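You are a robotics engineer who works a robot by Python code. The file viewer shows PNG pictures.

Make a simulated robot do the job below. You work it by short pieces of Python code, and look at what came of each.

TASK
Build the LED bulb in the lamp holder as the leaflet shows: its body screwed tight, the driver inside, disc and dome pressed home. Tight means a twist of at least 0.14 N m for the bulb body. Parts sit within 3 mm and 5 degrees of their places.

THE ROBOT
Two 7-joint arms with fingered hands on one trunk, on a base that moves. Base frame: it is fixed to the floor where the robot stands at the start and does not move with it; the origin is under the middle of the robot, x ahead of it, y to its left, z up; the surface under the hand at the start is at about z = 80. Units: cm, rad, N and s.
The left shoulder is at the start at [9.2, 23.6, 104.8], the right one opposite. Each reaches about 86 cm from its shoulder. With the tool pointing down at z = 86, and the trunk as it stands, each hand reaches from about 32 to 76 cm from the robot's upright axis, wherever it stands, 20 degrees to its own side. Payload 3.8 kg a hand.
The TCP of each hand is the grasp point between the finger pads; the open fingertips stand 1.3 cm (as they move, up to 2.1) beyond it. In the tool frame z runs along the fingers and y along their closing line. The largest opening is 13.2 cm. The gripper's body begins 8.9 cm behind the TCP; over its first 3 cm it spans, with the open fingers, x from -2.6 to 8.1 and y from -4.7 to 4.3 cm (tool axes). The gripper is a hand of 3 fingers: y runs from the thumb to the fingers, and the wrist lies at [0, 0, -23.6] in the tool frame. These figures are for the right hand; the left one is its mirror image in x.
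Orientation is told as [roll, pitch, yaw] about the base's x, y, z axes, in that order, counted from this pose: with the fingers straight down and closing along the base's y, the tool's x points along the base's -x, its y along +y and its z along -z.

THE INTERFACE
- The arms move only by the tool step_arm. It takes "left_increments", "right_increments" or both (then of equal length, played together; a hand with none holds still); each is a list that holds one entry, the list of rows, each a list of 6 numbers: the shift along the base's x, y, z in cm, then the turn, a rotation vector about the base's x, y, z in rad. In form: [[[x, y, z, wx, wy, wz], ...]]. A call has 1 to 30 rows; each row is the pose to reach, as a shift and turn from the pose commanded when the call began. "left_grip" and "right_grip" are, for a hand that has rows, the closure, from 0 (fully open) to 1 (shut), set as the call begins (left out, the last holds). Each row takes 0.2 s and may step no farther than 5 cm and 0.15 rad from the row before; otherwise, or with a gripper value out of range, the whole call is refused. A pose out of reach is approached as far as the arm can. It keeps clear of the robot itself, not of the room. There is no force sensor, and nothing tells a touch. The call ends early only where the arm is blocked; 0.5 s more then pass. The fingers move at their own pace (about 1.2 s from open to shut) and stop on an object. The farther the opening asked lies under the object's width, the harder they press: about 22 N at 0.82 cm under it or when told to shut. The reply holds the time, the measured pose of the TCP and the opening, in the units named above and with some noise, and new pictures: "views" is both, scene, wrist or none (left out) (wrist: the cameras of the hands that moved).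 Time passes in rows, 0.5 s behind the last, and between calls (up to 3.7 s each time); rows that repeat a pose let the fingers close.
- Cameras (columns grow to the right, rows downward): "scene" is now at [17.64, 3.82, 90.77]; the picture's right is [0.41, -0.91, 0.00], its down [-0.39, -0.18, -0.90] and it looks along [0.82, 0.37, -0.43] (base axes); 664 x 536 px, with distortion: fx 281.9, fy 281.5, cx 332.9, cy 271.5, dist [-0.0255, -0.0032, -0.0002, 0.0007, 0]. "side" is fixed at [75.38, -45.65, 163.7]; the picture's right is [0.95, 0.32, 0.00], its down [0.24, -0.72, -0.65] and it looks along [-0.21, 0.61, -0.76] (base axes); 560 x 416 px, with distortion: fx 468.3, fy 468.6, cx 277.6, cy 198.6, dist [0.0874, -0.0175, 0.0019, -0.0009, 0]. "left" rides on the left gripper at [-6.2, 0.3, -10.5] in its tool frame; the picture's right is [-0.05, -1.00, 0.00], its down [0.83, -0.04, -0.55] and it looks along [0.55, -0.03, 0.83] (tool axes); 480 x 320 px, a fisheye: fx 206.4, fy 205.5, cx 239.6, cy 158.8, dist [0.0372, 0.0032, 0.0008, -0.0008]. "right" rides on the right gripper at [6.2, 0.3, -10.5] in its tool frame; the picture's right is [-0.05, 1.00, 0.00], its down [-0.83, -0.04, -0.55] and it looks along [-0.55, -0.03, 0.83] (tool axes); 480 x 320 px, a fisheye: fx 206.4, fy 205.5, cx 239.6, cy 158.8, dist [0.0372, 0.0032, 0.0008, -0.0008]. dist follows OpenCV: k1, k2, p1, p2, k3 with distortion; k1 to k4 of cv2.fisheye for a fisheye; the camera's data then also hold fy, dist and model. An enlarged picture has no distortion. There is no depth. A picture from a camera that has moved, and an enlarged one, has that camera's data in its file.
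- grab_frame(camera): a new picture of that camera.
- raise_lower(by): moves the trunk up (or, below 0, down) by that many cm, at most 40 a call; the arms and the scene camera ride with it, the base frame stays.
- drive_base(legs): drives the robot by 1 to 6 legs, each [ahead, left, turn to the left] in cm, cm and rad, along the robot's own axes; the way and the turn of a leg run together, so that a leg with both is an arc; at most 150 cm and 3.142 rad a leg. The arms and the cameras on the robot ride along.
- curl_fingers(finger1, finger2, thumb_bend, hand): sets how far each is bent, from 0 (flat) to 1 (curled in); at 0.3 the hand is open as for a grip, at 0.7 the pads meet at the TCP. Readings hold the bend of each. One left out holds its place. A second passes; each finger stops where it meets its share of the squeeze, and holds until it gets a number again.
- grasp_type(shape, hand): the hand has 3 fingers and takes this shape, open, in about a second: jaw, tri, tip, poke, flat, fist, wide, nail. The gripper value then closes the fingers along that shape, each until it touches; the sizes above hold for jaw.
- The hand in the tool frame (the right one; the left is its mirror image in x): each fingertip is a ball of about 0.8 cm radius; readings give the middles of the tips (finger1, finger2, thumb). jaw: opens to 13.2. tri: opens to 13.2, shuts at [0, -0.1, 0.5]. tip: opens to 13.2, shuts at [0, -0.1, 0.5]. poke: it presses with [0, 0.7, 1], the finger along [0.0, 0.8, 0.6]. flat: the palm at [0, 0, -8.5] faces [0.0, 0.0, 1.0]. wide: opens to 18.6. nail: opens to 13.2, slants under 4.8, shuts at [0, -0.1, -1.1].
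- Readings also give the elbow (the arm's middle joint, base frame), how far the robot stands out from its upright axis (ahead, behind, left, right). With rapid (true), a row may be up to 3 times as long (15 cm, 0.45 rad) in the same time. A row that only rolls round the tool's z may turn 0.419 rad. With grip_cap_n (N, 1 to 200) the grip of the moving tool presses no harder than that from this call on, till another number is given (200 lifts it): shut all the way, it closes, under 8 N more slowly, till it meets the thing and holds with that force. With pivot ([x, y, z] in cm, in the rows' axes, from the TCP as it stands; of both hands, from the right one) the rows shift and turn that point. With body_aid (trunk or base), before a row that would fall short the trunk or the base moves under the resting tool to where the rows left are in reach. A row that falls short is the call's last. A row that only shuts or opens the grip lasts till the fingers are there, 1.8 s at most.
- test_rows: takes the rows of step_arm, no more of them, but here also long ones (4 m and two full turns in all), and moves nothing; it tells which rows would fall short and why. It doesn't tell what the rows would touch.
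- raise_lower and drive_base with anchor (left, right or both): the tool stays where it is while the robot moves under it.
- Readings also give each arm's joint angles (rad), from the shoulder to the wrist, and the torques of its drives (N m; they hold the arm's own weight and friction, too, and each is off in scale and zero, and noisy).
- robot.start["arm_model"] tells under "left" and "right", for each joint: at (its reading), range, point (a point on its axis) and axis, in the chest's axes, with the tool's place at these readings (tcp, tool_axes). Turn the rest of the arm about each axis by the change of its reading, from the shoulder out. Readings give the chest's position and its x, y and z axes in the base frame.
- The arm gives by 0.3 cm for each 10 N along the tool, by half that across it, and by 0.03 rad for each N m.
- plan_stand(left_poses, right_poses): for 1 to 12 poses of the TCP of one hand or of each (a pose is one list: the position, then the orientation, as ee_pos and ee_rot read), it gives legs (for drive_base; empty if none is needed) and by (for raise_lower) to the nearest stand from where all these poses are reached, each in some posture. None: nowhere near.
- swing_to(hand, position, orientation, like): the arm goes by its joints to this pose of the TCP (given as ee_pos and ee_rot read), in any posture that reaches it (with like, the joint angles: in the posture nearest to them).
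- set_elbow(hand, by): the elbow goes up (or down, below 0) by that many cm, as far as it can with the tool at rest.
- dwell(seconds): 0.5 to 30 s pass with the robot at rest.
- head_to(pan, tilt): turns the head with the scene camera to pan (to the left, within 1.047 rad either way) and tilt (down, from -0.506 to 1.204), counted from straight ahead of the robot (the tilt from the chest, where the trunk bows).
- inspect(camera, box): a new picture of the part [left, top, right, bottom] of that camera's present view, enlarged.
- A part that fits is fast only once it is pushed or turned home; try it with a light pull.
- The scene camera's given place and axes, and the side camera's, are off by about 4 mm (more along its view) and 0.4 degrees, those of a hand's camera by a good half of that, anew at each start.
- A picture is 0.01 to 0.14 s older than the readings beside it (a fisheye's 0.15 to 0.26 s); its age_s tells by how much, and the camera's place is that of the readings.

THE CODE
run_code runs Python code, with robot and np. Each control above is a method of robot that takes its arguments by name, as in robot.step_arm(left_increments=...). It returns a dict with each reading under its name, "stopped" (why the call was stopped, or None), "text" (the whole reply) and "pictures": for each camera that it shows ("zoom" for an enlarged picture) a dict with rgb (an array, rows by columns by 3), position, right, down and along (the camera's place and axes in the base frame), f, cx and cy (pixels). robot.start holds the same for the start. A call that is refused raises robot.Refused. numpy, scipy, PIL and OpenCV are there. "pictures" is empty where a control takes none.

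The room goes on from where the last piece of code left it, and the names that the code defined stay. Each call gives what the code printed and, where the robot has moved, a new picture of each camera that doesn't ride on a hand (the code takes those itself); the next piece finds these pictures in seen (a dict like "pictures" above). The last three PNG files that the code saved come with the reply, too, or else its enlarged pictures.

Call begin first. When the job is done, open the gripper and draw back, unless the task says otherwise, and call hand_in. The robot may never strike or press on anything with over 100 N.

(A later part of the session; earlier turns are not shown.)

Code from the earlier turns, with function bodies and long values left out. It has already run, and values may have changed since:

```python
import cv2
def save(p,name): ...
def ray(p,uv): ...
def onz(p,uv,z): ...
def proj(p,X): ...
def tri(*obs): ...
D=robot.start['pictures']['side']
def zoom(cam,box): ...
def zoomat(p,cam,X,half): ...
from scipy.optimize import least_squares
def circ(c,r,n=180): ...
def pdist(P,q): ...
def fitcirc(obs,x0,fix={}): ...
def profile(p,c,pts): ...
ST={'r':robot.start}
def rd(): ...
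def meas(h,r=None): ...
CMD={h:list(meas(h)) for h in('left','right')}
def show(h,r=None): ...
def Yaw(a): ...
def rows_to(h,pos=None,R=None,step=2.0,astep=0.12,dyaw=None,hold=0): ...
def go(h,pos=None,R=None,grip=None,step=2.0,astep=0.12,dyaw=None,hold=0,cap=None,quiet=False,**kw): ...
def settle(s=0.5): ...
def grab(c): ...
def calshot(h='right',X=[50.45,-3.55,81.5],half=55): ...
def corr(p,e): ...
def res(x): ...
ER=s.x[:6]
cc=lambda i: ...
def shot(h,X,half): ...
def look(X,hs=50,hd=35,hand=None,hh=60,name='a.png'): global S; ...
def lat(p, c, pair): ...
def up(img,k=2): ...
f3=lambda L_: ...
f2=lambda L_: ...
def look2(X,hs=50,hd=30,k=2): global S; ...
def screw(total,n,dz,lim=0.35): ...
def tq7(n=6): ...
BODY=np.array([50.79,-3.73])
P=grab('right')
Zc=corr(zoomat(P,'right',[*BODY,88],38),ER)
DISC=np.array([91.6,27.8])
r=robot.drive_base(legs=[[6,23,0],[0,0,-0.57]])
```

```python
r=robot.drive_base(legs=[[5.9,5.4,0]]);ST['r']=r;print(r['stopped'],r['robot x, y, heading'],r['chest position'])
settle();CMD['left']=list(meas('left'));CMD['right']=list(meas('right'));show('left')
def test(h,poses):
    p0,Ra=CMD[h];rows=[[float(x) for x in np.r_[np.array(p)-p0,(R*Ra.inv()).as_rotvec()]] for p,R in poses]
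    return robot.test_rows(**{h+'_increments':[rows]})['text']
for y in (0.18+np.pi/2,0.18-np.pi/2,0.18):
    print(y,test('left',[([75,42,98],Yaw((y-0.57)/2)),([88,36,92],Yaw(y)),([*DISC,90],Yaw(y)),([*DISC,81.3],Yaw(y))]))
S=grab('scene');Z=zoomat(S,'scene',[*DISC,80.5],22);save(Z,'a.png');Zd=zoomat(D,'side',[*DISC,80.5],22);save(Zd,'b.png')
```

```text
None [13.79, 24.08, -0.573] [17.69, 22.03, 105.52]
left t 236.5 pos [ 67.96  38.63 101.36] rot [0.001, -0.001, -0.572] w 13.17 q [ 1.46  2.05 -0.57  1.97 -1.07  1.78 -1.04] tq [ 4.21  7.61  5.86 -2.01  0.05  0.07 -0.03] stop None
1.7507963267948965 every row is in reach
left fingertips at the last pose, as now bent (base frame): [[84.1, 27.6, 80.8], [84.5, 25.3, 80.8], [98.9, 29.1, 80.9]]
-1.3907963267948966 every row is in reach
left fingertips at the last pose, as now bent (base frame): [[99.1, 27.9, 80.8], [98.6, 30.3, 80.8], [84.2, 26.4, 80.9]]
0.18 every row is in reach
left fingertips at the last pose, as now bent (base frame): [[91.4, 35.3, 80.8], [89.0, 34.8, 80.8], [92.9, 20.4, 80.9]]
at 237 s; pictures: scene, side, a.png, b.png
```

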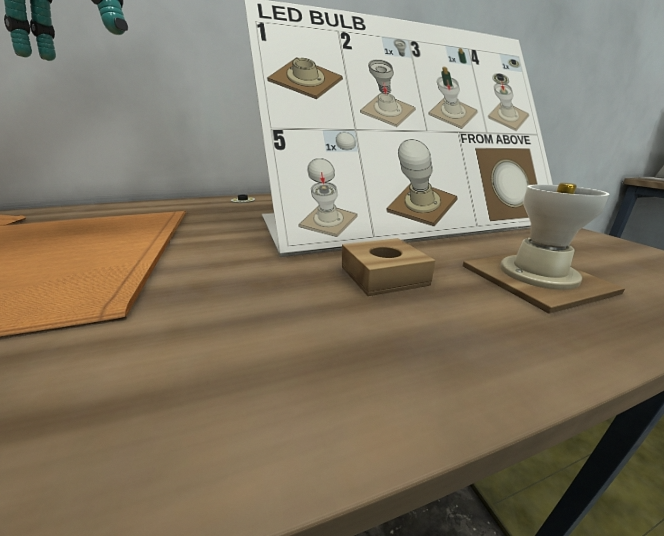

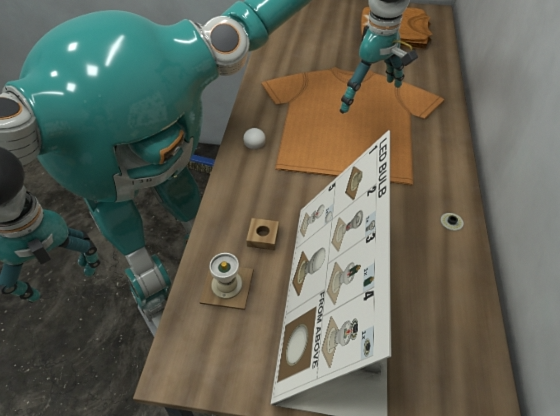

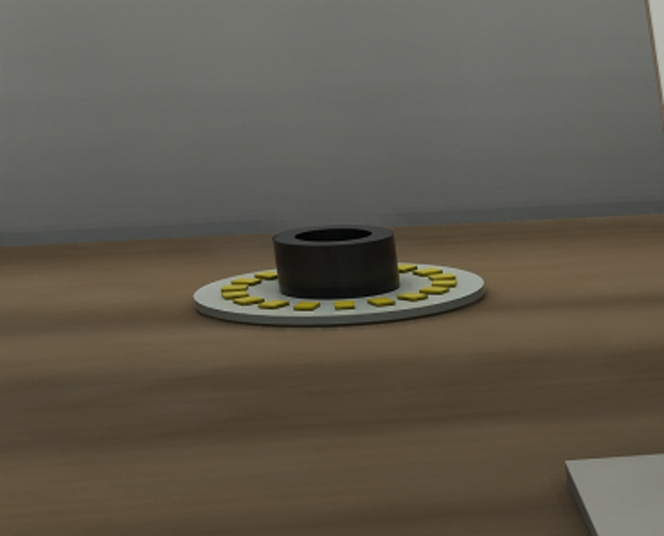

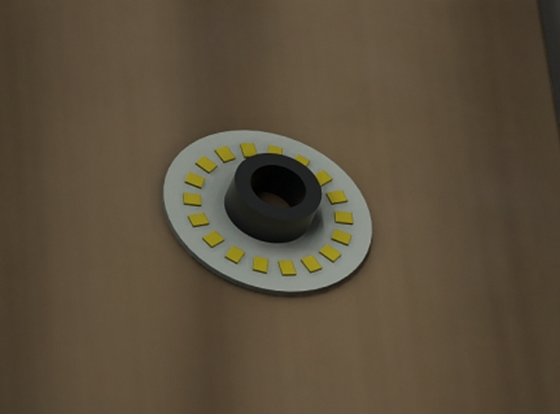

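```python
CMD['left'][1]=Yaw(-0.572)
go('left',[66,36,91],Yaw(0.48),grip=0.7,hold=1)
ims=[]
for sh,g in (('jaw',0.89),('tip',0.89),('nail',0.75),('nail',0.89)):
    if rd()['left_shape']!=sh: ST['r']=robot.grasp_type(shape=sh,hand='left')
    r=go('left',grip=g,hold=6,quiet=True);print(sh,g,r['left_gripper_width'],r['left_fingertips'])
    S=grab('scene');p,R=meas('left');Z=zoomat(S,'scene',p+[0,0,0.5],26);im=Z['rgb'].copy()
    for dz in (0,-0.5,-1,-1.5):
        a,b=proj(Z,[p+R.apply([0,-3,dz]),p+R.apply([0,3,dz])]);cv2.line(im,tuple(int(x) for x in a),tuple(int(x) for x in b),(255,0,0),1)
    ims.append(im)
save(np.vstack([np.hstack(ims[:2]),np.hstack(ims[2:])]),'a.png')
```

```text
left t 239.0 pos [65.97 36.03 91.02] rot [-0.002, 0.003, 0.48] w 3.77 q [ 1.25  2.05 -0.65  2.19 -1.18  1.44  0.12] tq [ 4.82  8.57  5.8  -1.66  0.09  0.09 -0.06] stop None
jaw 0.89 1.45 [[-1.16, 1.45, 0.51], [1.3, 1.54, 0.48], [0.03, -1.52, 0.41]]
tip 0.89 1.47 [[-1.25, 1.55, 0.48], [1.18, 1.49, 0.56], [-0.04, -1.77, 0.38]]
nail 0.75 3.25 [[-1.23, 2.36, -1.19], [1.24, 2.42, -1.1], [0.02, -2.63, -1.21]]
nail 0.89 1.46 [[-1.22, 1.58, -1.08], [1.16, 1.51, -1.13], [0.04, -1.54, -1.26]]
at 253 s; pictures: scene, side, a.png
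```

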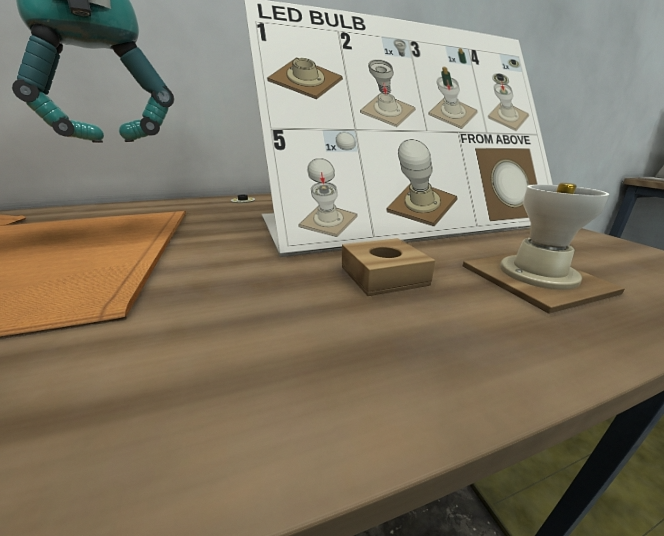

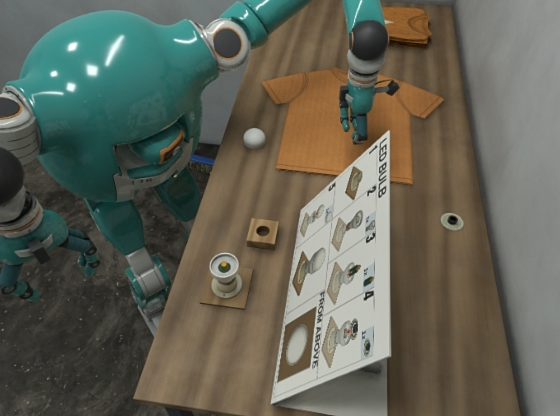

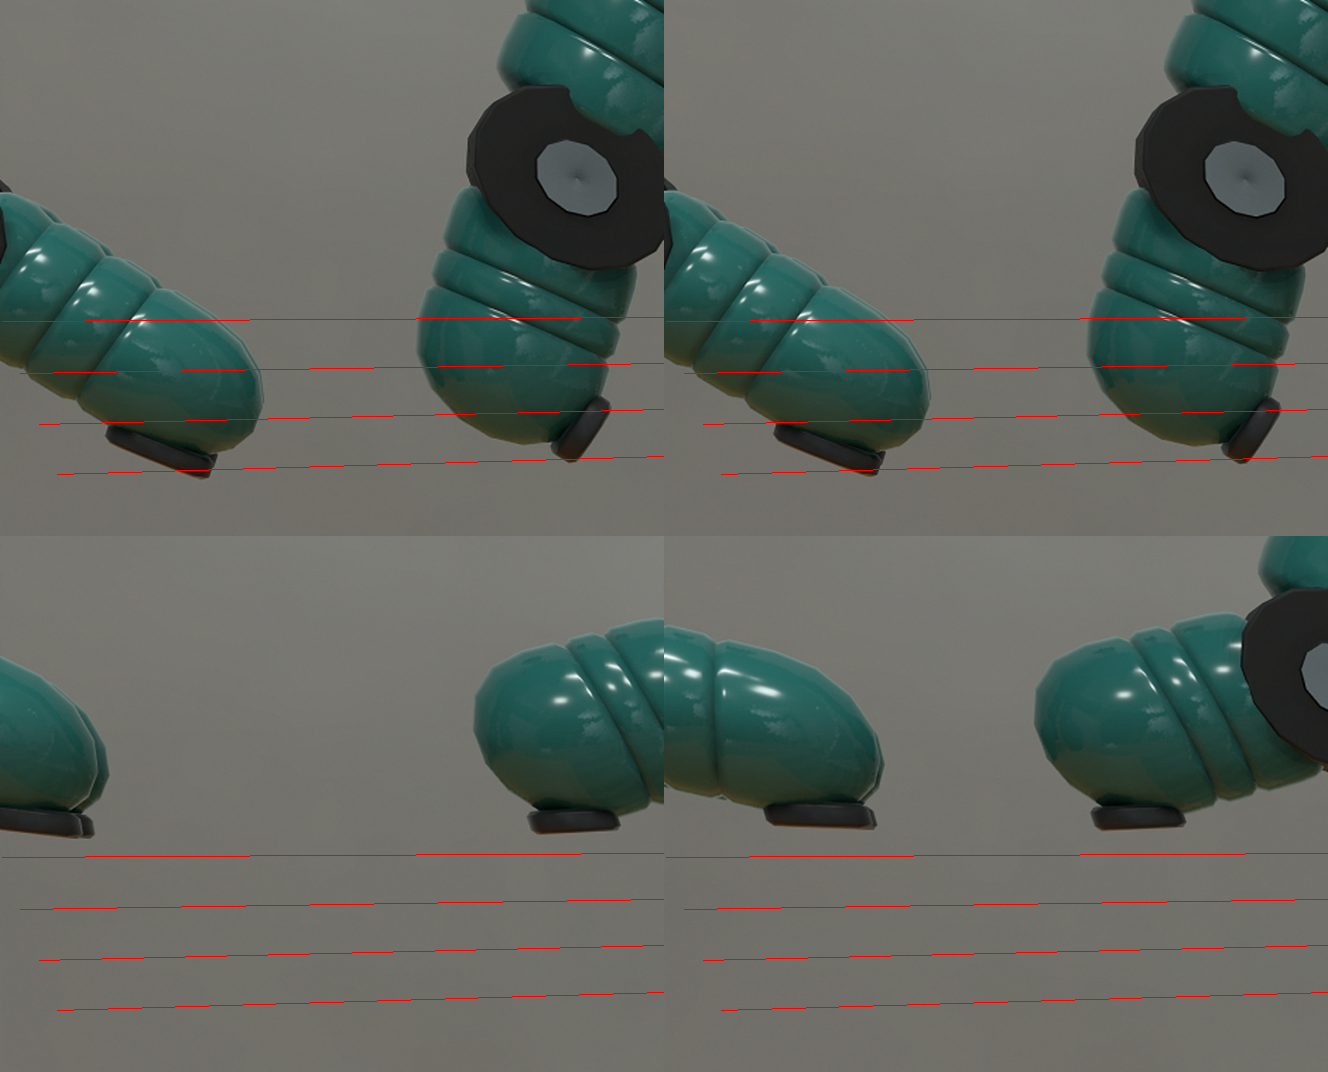

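```python
ST['r']=robot.grasp_type(shape='jaw',hand='left')
LE=np.array([[58.8,19.8,80],[73.7,22.1,106.5]]);LT=np.array([[73.7,22.1,106.5],[81.1,-19.2,106.3]])
def segd(A,B_):
    t=np.linspace(0,1,60)[:,None];a=A[0]+t*(A[1]-A[0]);b=B_[0]+t*(B_[1]-B_[0])
    return np.linalg.norm(a[:,None]-b[None],axis=2).min()
def clear(h):
    p,R=meas(h);w=p+R.apply([0,0,23.6]);e=np.array(rd()[h+'_elbow'])
    print('elbow',e,'forearm-edge',round(segd(np.array([e,w]),LE),1),'forearm-top',round(segd(np.array([e,w]),LT),1),'hand-edge',round(segd(np.array([p,w]),LE),1))
go('left',[78,42,90],Yaw(1.2),grip=0.65,hold=1);clear('left')
go('left',[88,38,89],Yaw(1.75));clear('left')
go('left',[90.5,32,88.5]);clear('left')
```

```text
left t 256.1 pos [77.95 42.08 89.88] rot [0.005, 0.002, 1.201] w 4.15 q [ 1.16  1.93 -0.67  1.72 -1.26  1.52  0.45] tq [ 6.37 11.75  6.65 -0.72 -0.03  0.01 -0.03] stop None
elbow [ 55.56  62.1  114.51] forearm-edge 21.6 forearm-top 21.6 hand-edge 20.4
left t 257.8 pos [87.91 38.06 88.8 ] rot [0.004, -0.002, 1.751] w 4.59 q [ 1.46  1.49 -0.7   1.21 -1.61  1.77  0.85] tq [10.24 10.35  6.2   1.21 -0.01 -0.01  0.01] stop None
elbow [ 63.34  53.83 106.9 ] forearm-edge 21.8 forearm-top 21.8 hand-edge 21.4
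left t 258.9 pos [90.39 31.97 88.41] rot [0.004, -0.003, 1.749] w 4.59 q [ 1.63  1.29 -0.77  1.01 -1.74  1.8   0.83] tq [12.45  8.86  5.4   1.88  0.04 -0.02  0.05] stop None
elbow [ 66.05  47.33 105.73] forearm-edge 17.6 forearm-top 17.6 hand-edge 19.4
at 259 s; pictures: scene, side
```

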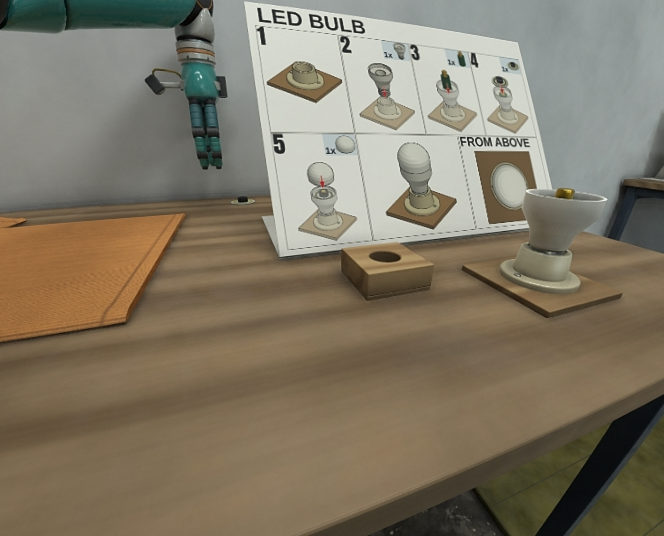

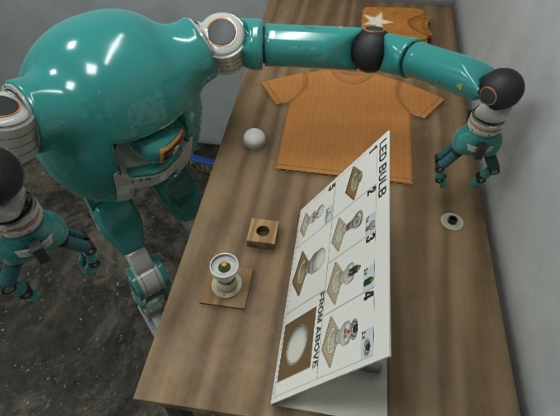

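```python
go('left',[*DISC,87.5],hold=1);clear('left')
B=[];RB=[]
for y in (1.1,2.2,3.3):
    go('left',R=Yaw(y),astep=0.3,quiet=True);B.append(shot('left',[*DISC,80.5],42));RB.append(rd());show('left')
go('left',R=Yaw(1.75),astep=0.3);clear('left')
B.append(shot('left',[*DISC,80.5],42));RB.append(rd())
ims=[b['rgb'] for b in B]
save(up(np.vstack([np.hstack(ims[:2]),np.hstack(ims[2:4])]),1.5),'a.png')
```

```text
left t 260.1 pos [91.64 27.75 87.43] rot [0.003, -0.002, 1.749] w 4.59 q [ 1.71  1.16 -0.81  0.87 -1.8   1.78  0.82] tq [13.99  7.71  5.09  2.14  0.12 -0.02  0.01] stop None
elbow [ 66.35  42.82 105.72] forearm-edge 14.2 forearm-top 14.2 hand-edge 18.9
left t 261.5 pos [91.63 27.74 87.39] rot [0.003, -0.002, 1.099] w 4.59 q [ 1.72  1.17 -0.85  0.87 -1.77  1.77  0.17] tq [14.09  7.58  4.92  1.79  0.05  0.09  0.04] stop None
left t 263.2 pos [91.59 27.67 87.46] rot [0.002, -0.003, 2.199] w 4.59 q [ 1.71  1.15 -0.81  0.86 -1.8   1.78  1.26] tq [14.59  7.79  4.78  1.96  0.07  0.07 -0.04] stop None
left t 265.0 pos [91.46 27.86 87.55] rot [-0.001, -0.002, -2.983] w 4.59 q [ 1.69  1.15 -0.76  0.87 -1.84  1.8   2.37] tq [14.43  8.1   4.71  2.19  0.09  0.05 -0.09] stop None
left t 266.5 pos [91.68 27.8  87.44] rot [0.001, -0.001, 1.75] w 4.59 q [ 1.72  1.17 -0.85  0.87 -1.77  1.77  0.82] tq [14.81  6.74  4.86  1.34  0.14  0.06 -0.05] stop None
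elbow [ 66.6   42.74 106.06] forearm-edge 14.3 forearm-top 14.3 hand-edge 18.9
at 267 s; pictures: scene, side, a.png
```

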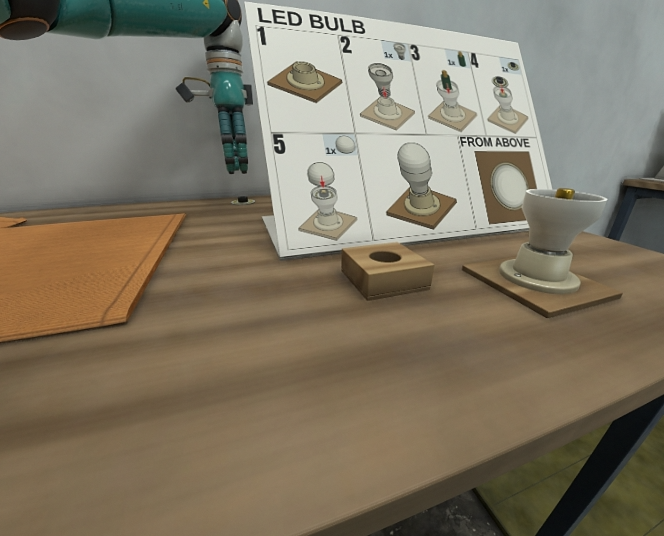

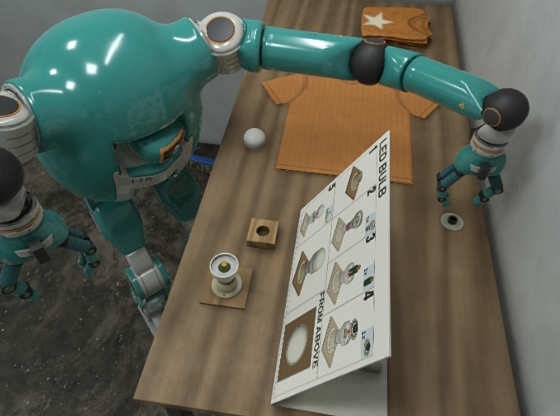

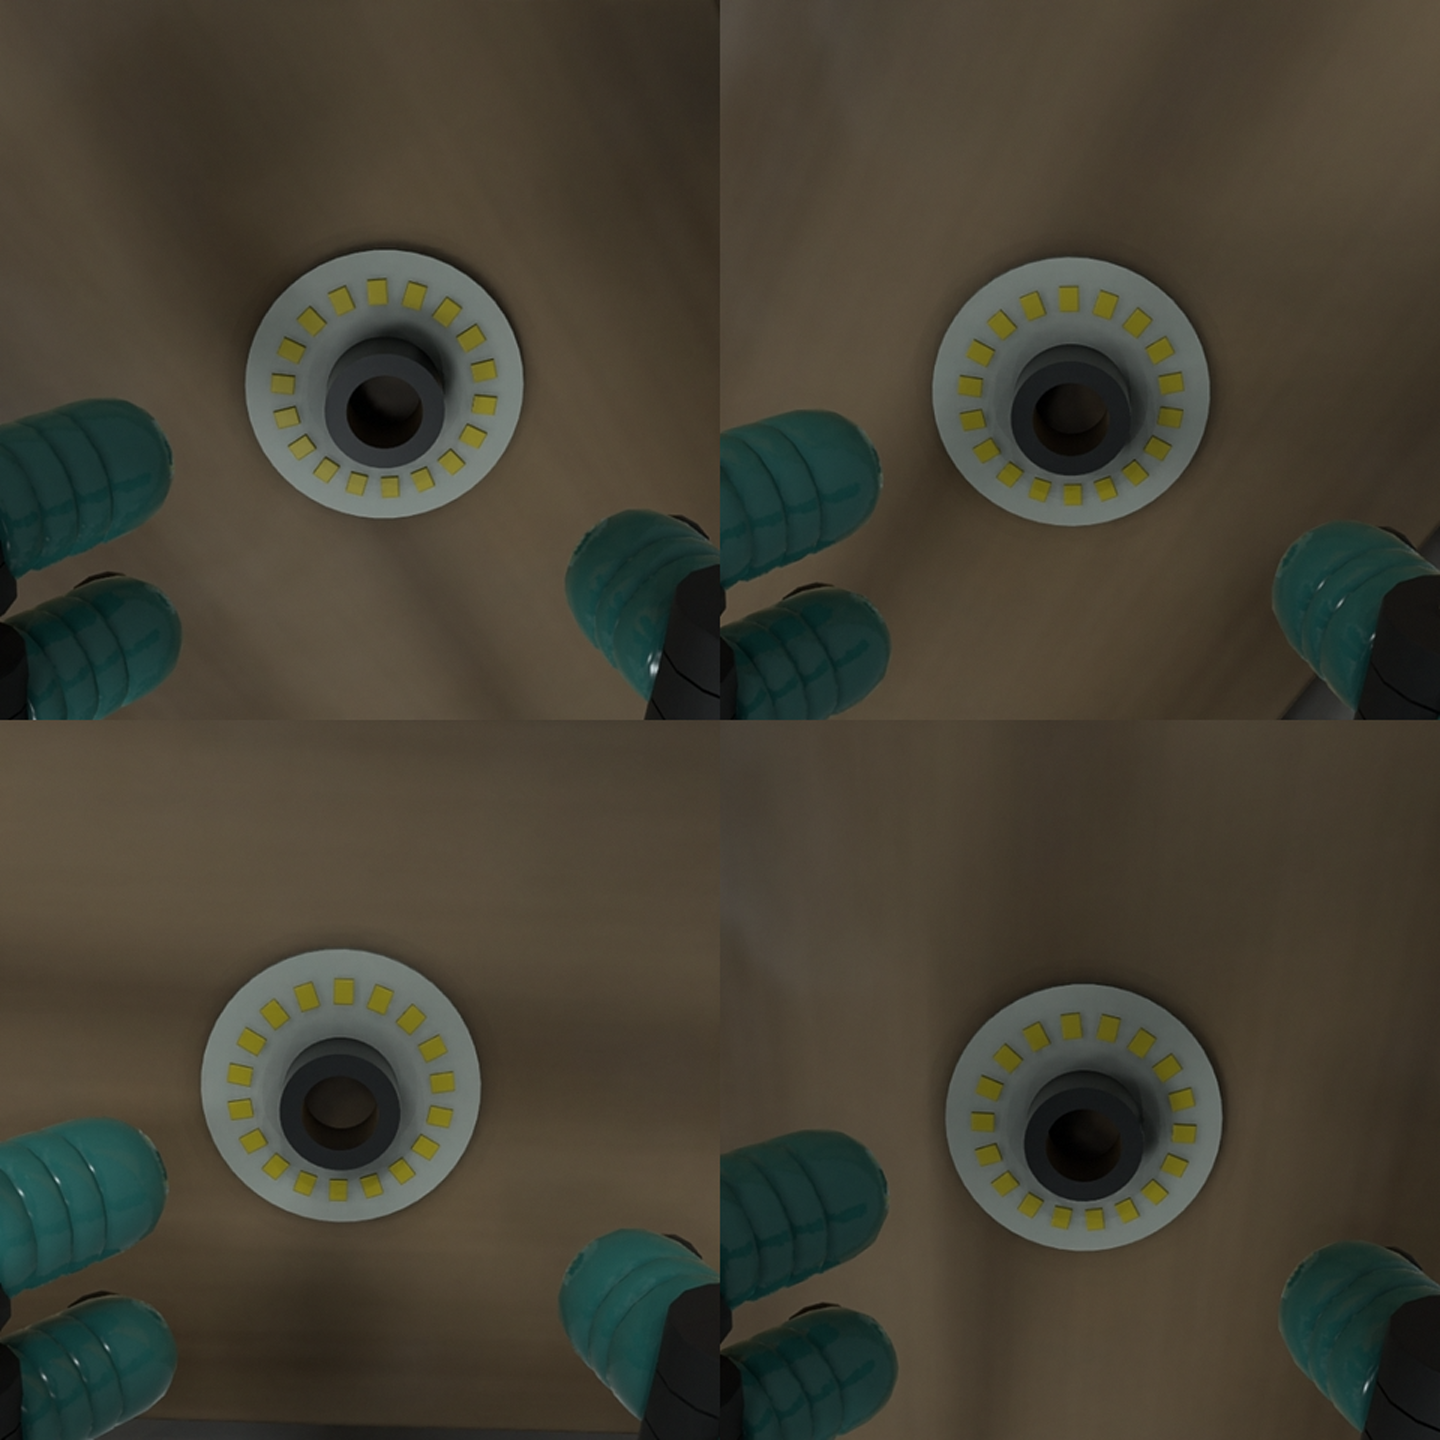

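```python
def leds(im,amin=40):
    a=im.astype(float);m=((a[...,1]-a[...,2]>45)&(a[...,1]>0.8*a[...,0])).astype(np.uint8)
    n,lab,st,ce=cv2.connectedComponentsWithStats(m);return ce[1:][st[1:,4]>amin]
LD=[leds(b['rgb']) for b in B];print([len(l) for l in LD])
def rs_(x):
    e=np.r_[x[3:6],x[6:9]];o=[]
    for b,l in zip(B,LD):
        X=onz(corr(b,e),l,80.22);o+=list((np.linalg.norm(X[:,:2]-x[:2],axis=1)-x[2])/0.15)
    return np.r_[o,x[3:6]/0.25,x[6:9]/0.004]
s=least_squares(rs_,np.r_[DISC,1.7,np.zeros(6)]);print(s.x[:6],s.x[6:]*1000)
EL=s.x[3:9].copy();DISC=s.x[:2].copy();RLED=s.x[2]
def ring(b,l,z):
    X=onz(b,l,z);s=least_squares(lambda x:np.linalg.norm(X[:,:2]-x[:2],axis=1)-x[2],[*X[:,:2].mean(0),1.7]);return s.x
for b,l,r in zip(B,LD,RB): print(ring(corr(b,EL),l,80.22),r['left_ee_pos'])
b=corr(B[3],EL);g=lambda L_:[((u-720)/1.5,(v-720)/1.5) for u,v in L_]
print('plate',fitcirc([(b,g([(946,1117),(1222,1117),(1084,984),(1084,1251)]))],[*DISC,80.16,2.4],fix={2:80.16}))
print('hub',fitcirc([(b,g([(1024,1144),(1142,1144),(1083,1087),(1083,1201)]))],[*DISC,81.1,1],fix={0:DISC[0],1:DISC[1]}))
print('hole',fitcirc([(b,g([(1046,1145),(1121,1145),(1083,1109),(1083,1181)]))],[*DISC,81.1,.6],fix={2:81.1}))
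print(CMD['left'][0],np.mean([r['left_ee_pos'] for r in RB],0))
```

```text
[18, 18, 18, 18]
[91.7  27.35  1.73 -0.06 -0.07 -0.02] [ 0.38 -0.24 -0.03]
[91.73 27.4   1.73] [91.63, 27.74, 87.39]
[91.68 27.34  1.74] [91.59, 27.67, 87.46]
[91.69 27.38  1.72] [91.46, 27.86, 87.55]
[91.69 27.28  1.74] [91.68, 27.79, 87.43]
plate (array([91.71, 27.27, 80.16,  2.38]), array([-0.01, -0.01,  0.01,  0.01]))
hub (array([91.7 , 27.35, 81.23,  0.97]), array([ 0.02, -0.04,  0.01,  0.01]))
hole (array([91.69, 27.3 , 81.1 ,  0.62]), array([-0., -0.,  0.,  0.]))
[91.6 27.8 87.5] [91.59 27.77 87.46]
at 267 s; pictures: none, as the robot has not moved
```

```python
go('left',dyaw=3.33-1.75,astep=0.3,grip=0.82,quiet=True)
yt=CMD['left'][1].apply([0,1,0])[:2];T=DISC-0.15*yt;print(T)
go('left',[*T,84],step=1,hold=1,quiet=True)
L=look([*DISC,81.5],hs=22,hd=25,hand='left',hh=50,name='b.png')
go('left',[*T,82.2],step=0.5,hold=1);clear('left')
L=look([*DISC,81],hs=20,hd=25,hand='left',hh=50)
```

```text
[91.67 27.5 ]
left t 271.0 pos [91.73 27.51 82.39] rot [-0.001, 0.0, -2.955] w 2.35 q [ 1.61  1.13 -0.77  0.89 -1.83  1.71  2.41] tq [14.3   7.91  4.85  2.12  0.09 -0.01  0.  ] stop None
elbow [ 66.16  43.02 102.5 ] forearm-edge 14.1 forearm-top 14.1 hand-edge 18.8
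at 271 s; pictures: scene, side, b.png, a.png
```

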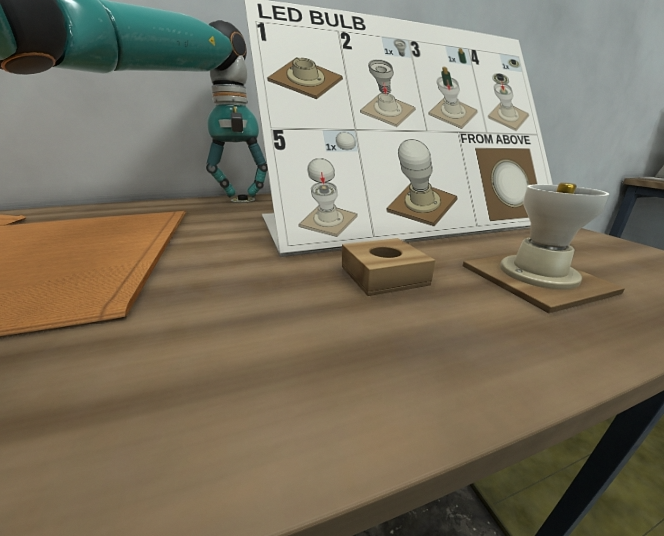

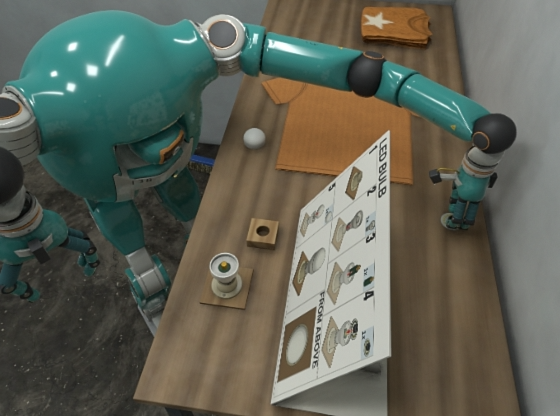

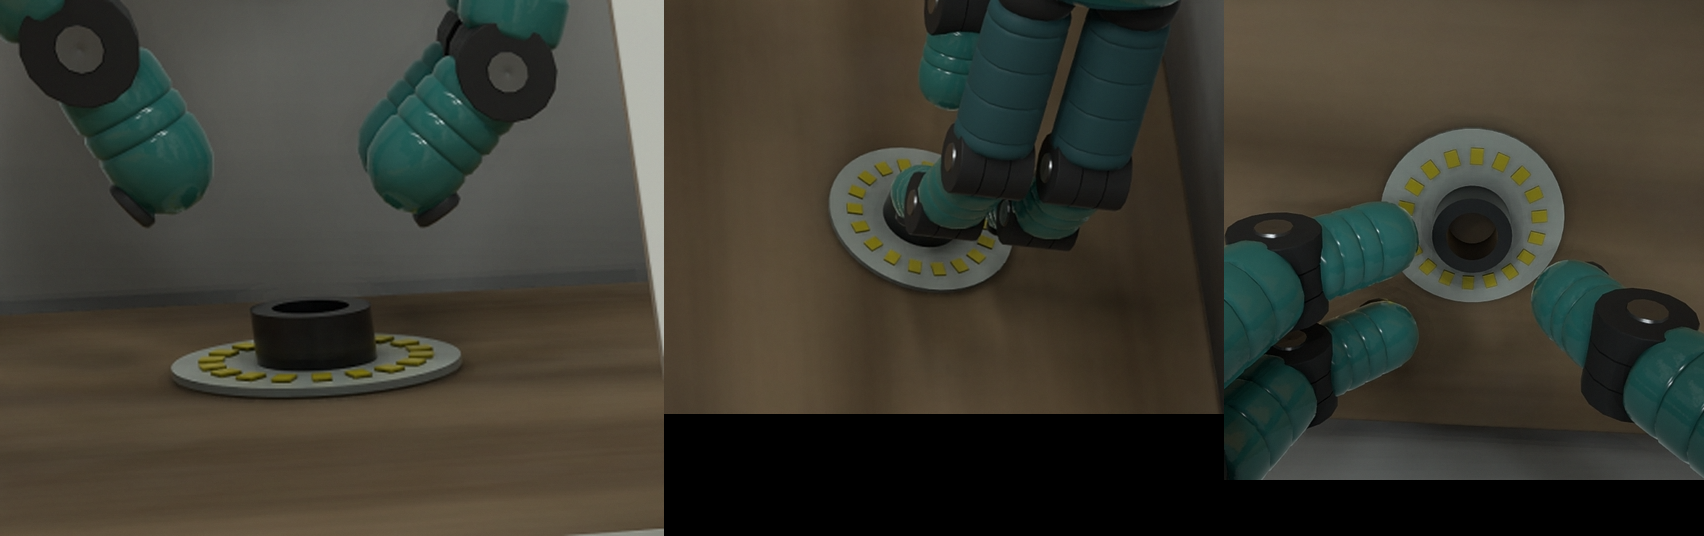

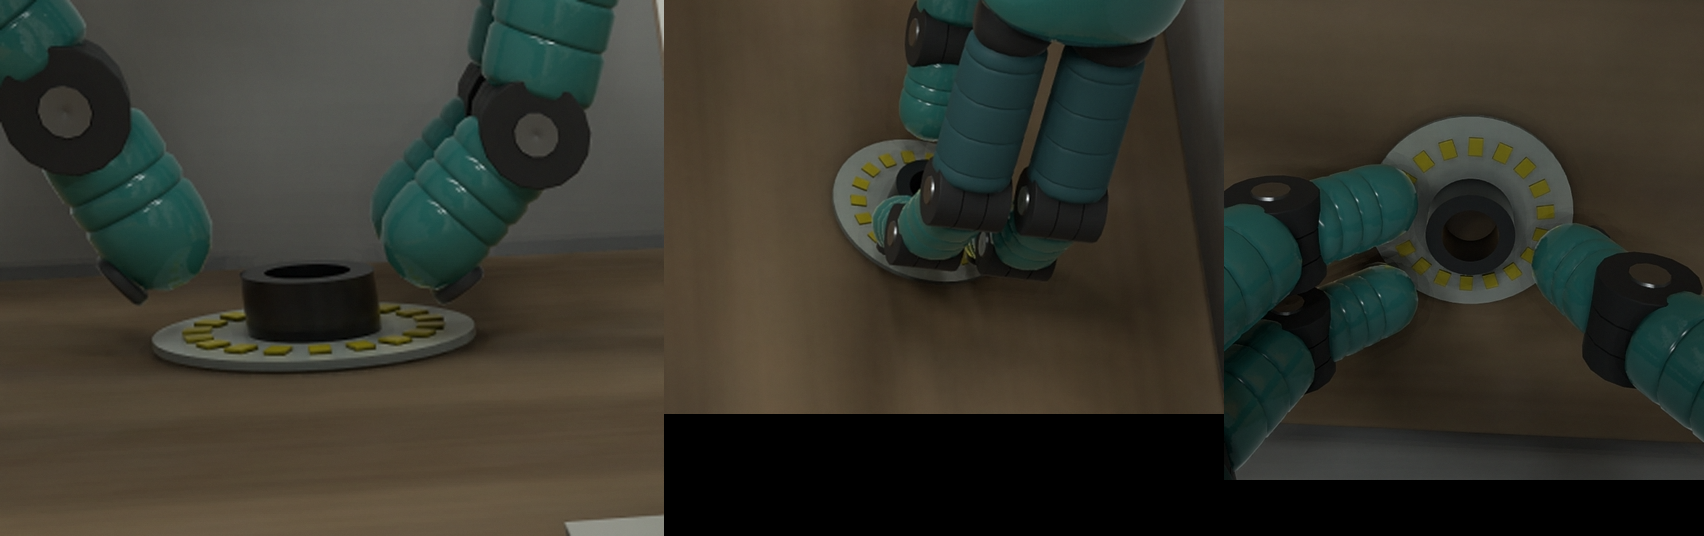

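```python
go('left',grip=0.86,hold=3,quiet=True)
go('left',[T[0],T[1]-0.03,81.68],step=0.25,hold=1);print(rd()['left_fingertips'])
L=look([*DISC,81],hs=18,hd=25,hand='left',hh=50)
```

```text
left t 273.2 pos [91.74 27.41 81.73] rot [-0.001, 0.0, -2.955] w 1.89 q [ 1.61  1.12 -0.77  0.88 -1.83  1.7   2.4 ] tq [14.09  8.11  4.94  2.42  0.1   0.04  0.06] stop None
[[-1.22, 1.68, 0.48], [1.24, 1.68, 0.52], [0.05, -1.81, 0.45]]
at 273 s; pictures: scene, side, a.png
```

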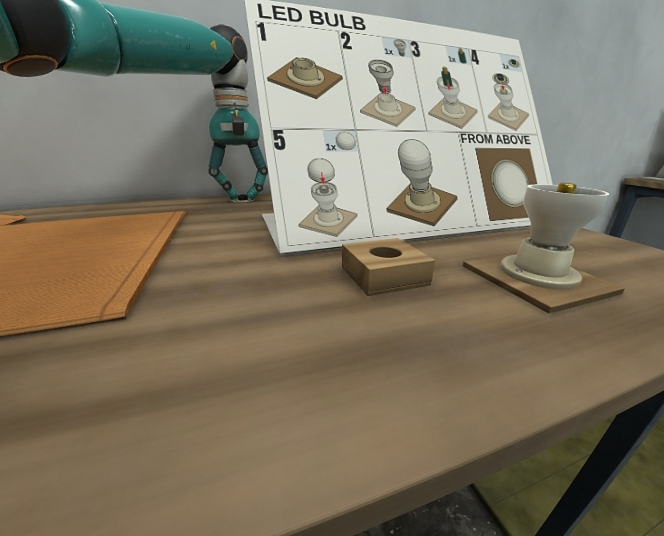

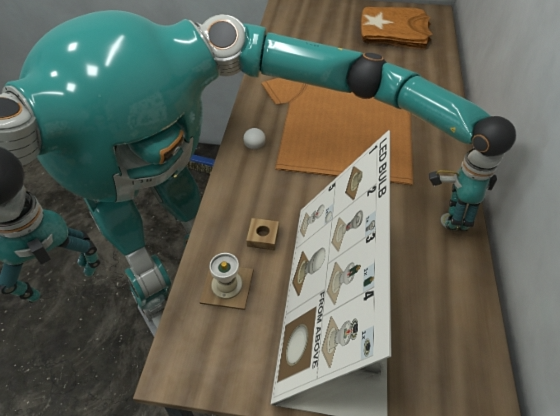

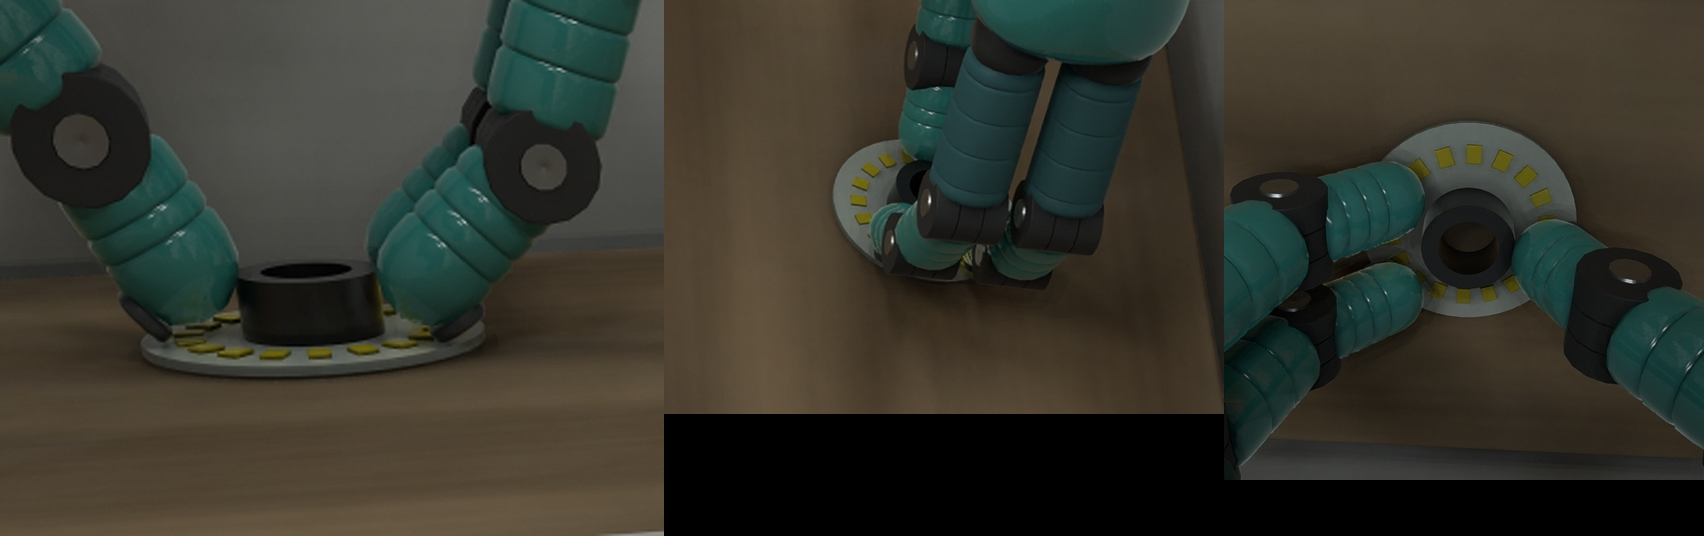

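```python
go('left',[T[0],T[1]+0.05,81.63],quiet=True)
r=go('left',grip=1.0,cap=6,hold=8);print(r['left_fingertips'])
r=go('left',[T[0],T[1]+0.05,82.6],step=0.3,hold=1);print(r['left_fingertips'])
L=look([*DISC,81.5],hs=18,hd=25,hand='left',hh=50,name='b.png')
settle(4);print(rd()['left_fingertips'],rd()['left_gripper_width'])
L=look([*DISC,81.5],hs=18,hd=25,hand='left',hh=50)
```

```text
left t 275.9 pos [91.7  27.58 81.84] rot [-0.001, 0.0, -2.955] w 0.97 q [ 1.61  1.12 -0.77  0.88 -1.83  1.7   2.4 ] tq [14.28  8.34  4.76  2.15  0.12  0.05  0.  ] stop None
[[-1.2, 1.23, 0.57], [1.2, 1.32, 0.52], [0.07, -1.38, 0.38]]
left t 277.1 pos [91.66 27.53 82.49] rot [-0.001, 0.0, -2.955] w 0.98 q [ 1.62  1.13 -0.77  0.88 -1.83  1.72  2.4 ] tq [15.03  8.3   5.03  2.44  0.13  0.18  0.03] stop None
[[-1.13, 1.18, 0.44], [1.22, 1.26, 0.52], [0.07, -1.38, 0.38]]
[[-1.19, 1.25, 0.59], [1.31, 1.28, 0.55], [0.02, -1.34, 0.34]] 0.98
at 281 s; pictures: scene, side, b.png, a.png
```

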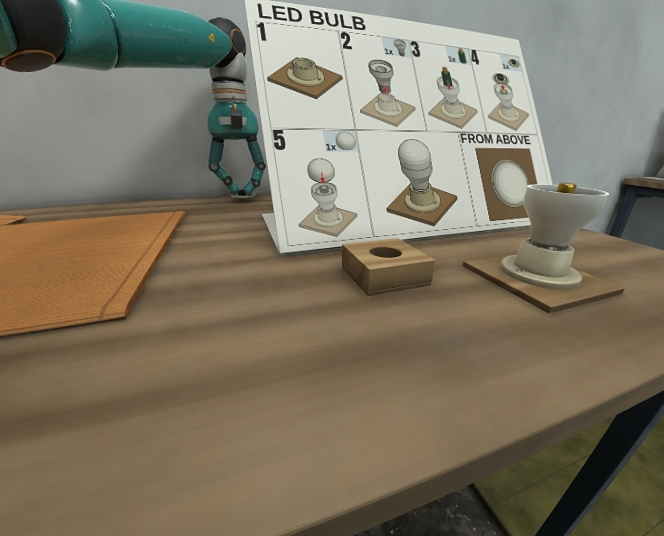

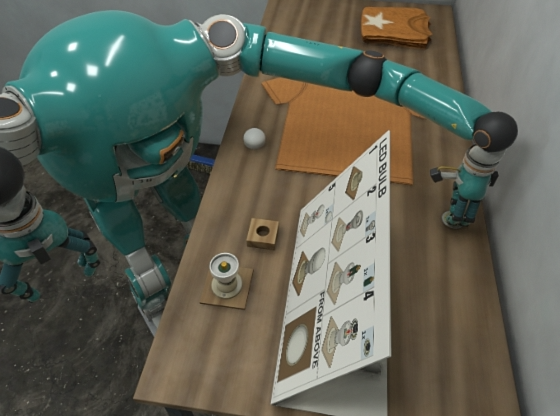

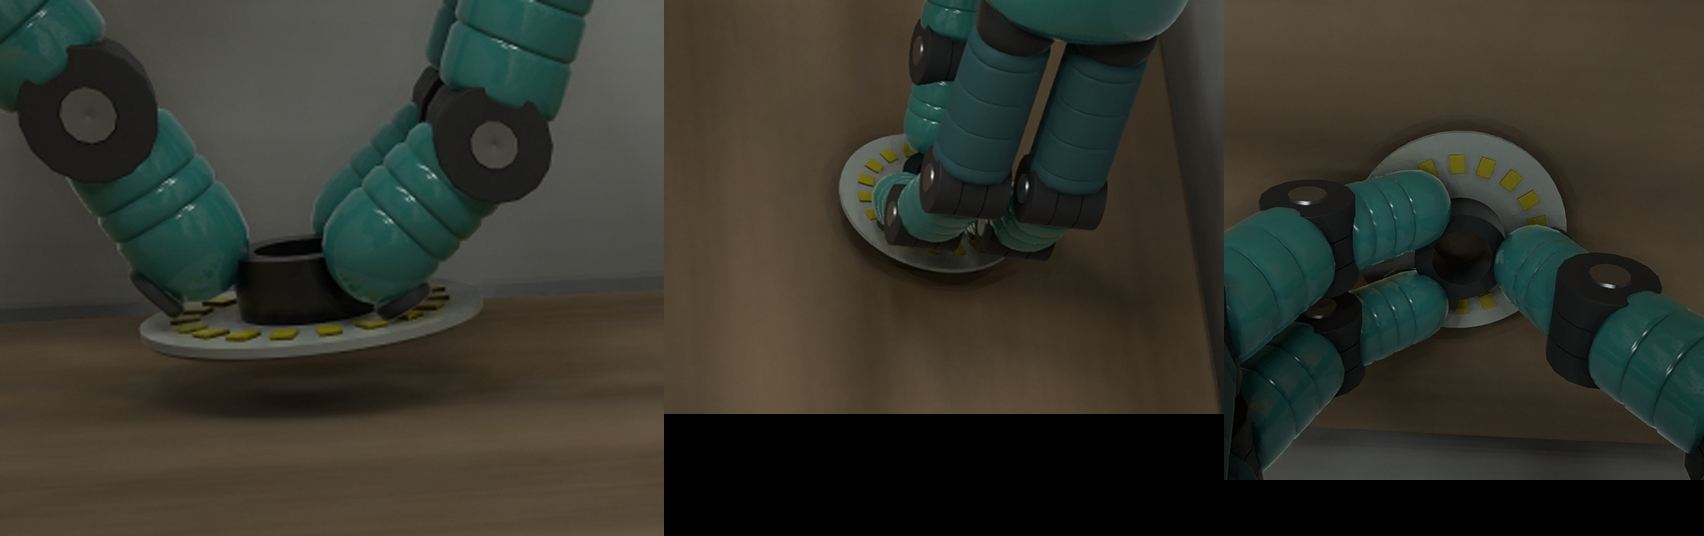

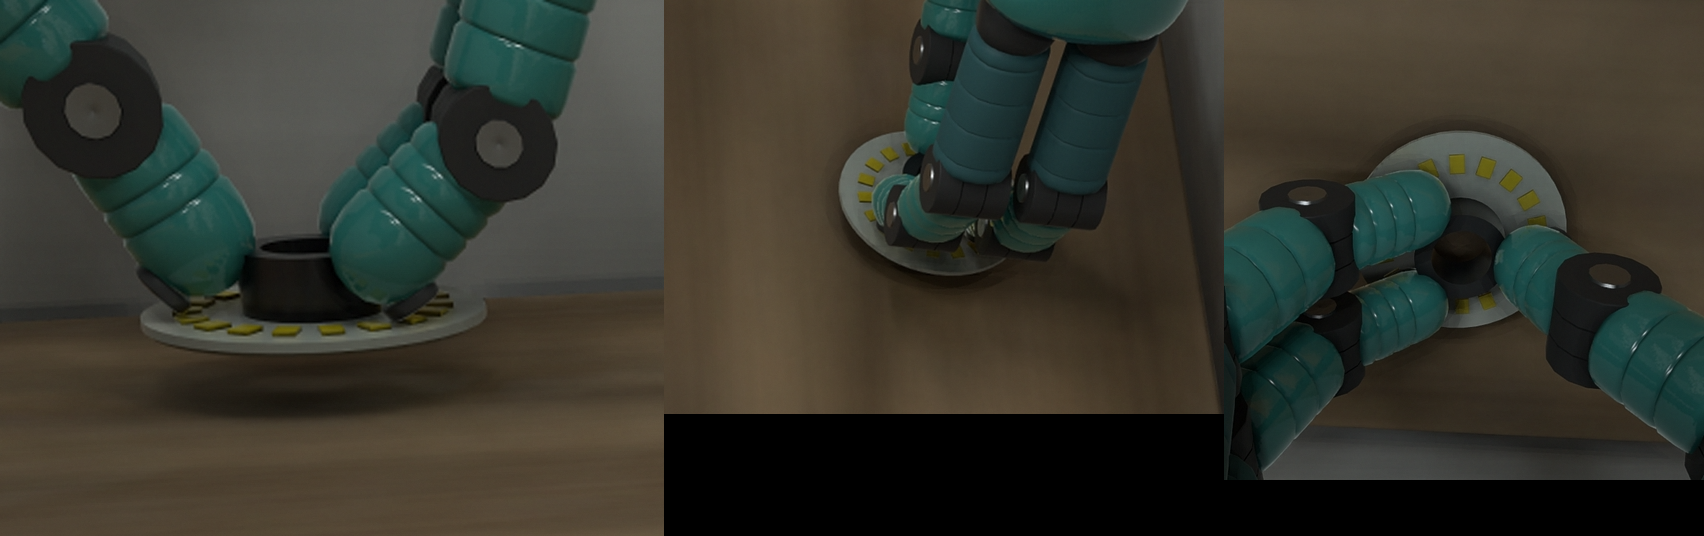

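```python
ims=[]
for i in range(6):
    r=settle(0.5+0.13*i);print(r['left_fingertips'],r['left_gripper_width'],r['left_bend'],r['left_ee_pos'])
    S=grab('scene');ims.append(zoomat(S,'scene',[*DISC,81.5],18)['rgb'][150:420,60:600])
save(np.vstack([np.hstack(ims[:3]),np.hstack(ims[3:])]),'a.png')
```

```text
[[-1.19, 1.25, 0.59], [1.31, 1.28, 0.55], [0.02, -1.34, 0.34]] 0.98 [0.67, 0.67, 0.67] [91.65, 27.49, 82.51]
[[-1.19, 1.25, 0.59], [1.31, 1.28, 0.55], [0.02, -1.34, 0.34]] 0.98 [0.67, 0.67, 0.67] [91.65, 27.49, 82.51]
[[-1.19, 1.25, 0.59], [1.31, 1.28, 0.55], [0.02, -1.34, 0.34]] 0.98 [0.67, 0.67, 0.67] [91.65, 27.49, 82.51]
[[-1.19, 1.25, 0.59], [1.31, 1.28, 0.55], [0.02, -1.34, 0.34]] 0.98 [0.67, 0.67, 0.67] [91.65, 27.49, 82.51]
[[-1.22, 1.29, 0.51], [1.16, 1.19, 0.54], [0.03, -1.52, 0.37]] 0.97 [0.67, 0.67, 0.67] [91.65, 27.49, 82.51]
[[-1.22, 1.29, 0.51], [1.16, 1.19, 0.54], [0.03, -1.52, 0.37]] 0.97 [0.67, 0.68, 0.67] [91.65, 27.49, 82.51]
at 286 s; pictures: scene, side, a.png
```

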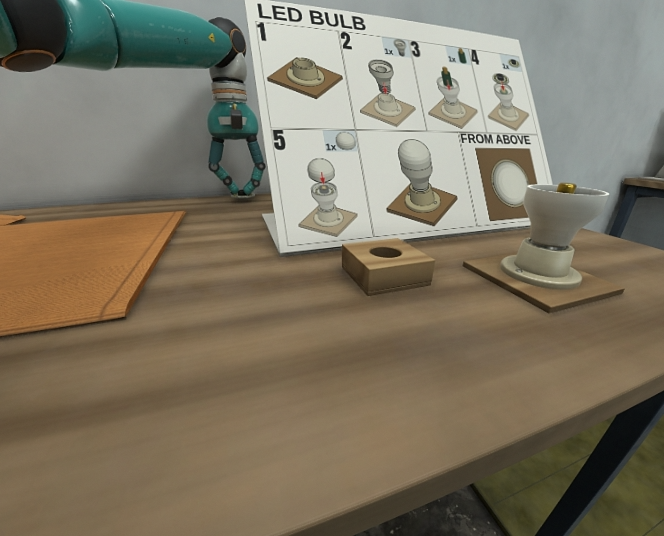

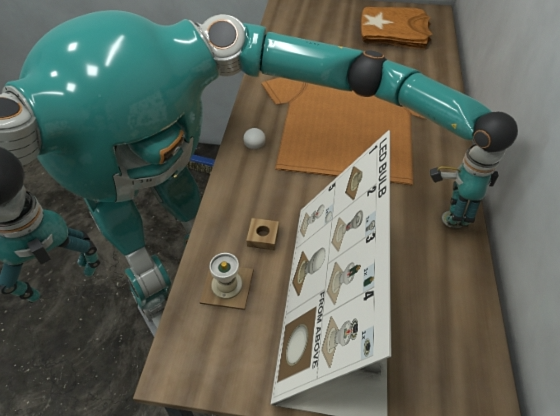

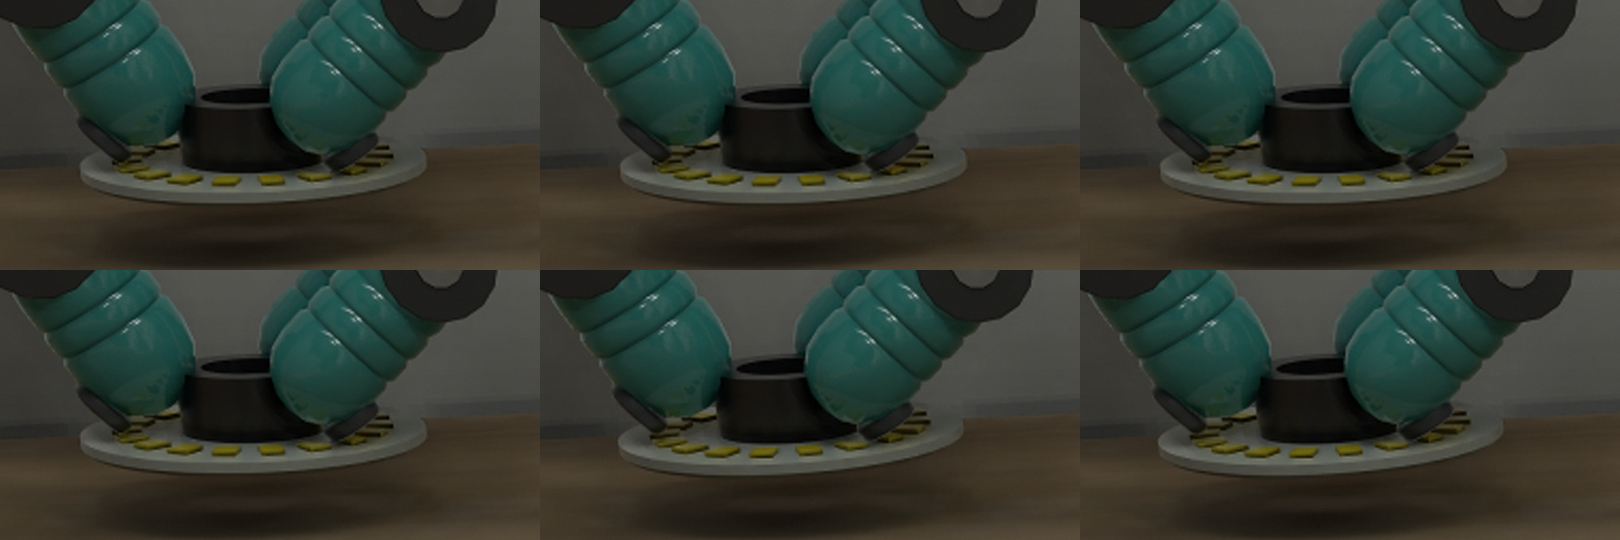

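```python
go('left',[T[0],T[1],85],step=0.8,quiet=True)
go('left',[88,37,85],dyaw=-0.8,step=1.2,astep=0.1);clear('left')
go('left',[68,36,86],dyaw=-1.67,step=1.3,astep=0.1);clear('left')
print(test('left',[([61,31,90],Yaw(0.86)),([55,20,91.5],Yaw(0.86)),([52,8,92.5],Yaw(0.86)),([*BODY,92.5],Yaw(0.86)),([*BODY,89],Yaw(0.86))]))
p,R=meas('left');L=look(p+[0,0,-1],hs=25,hd=25,hand='left',hh=50)
```

```text
left t 289.4 pos [87.96 36.96 84.99] rot [0.002, -0.003, 2.528] w 0.0 q [ 1.4   1.45 -0.69  1.23 -1.63  1.7   1.65] tq [ 9.91 11.13  6.18  1.46  0.01  0.    0.02] stop None
elbow [ 63.3   53.75 104.67] forearm-edge 20.4 forearm-top 20.4 hand-edge 20.6
left t 293.4 pos [67.88 35.95 85.85] rot [-0.003, -0.002, 0.858] w 0.0 q [ 1.03  1.99 -0.58  2.16 -1.29  1.33  0.49] tq [ 5.15 10.45  5.44 -1.18  0.14 -0.01 -0.05] stop None
elbow [ 54.51  62.26 115.7 ] forearm-edge 15.4 forearm-top 15.4 hand-edge 14.6
every row is in reach
left fingertips at the last pose, as now bent (base frame): [[51.3, -2.6, 88.5], [49.7, -4.5, 88.5], [51.1, -4.1, 88.7]]
at 295 s; pictures: scene, side, a.png
```

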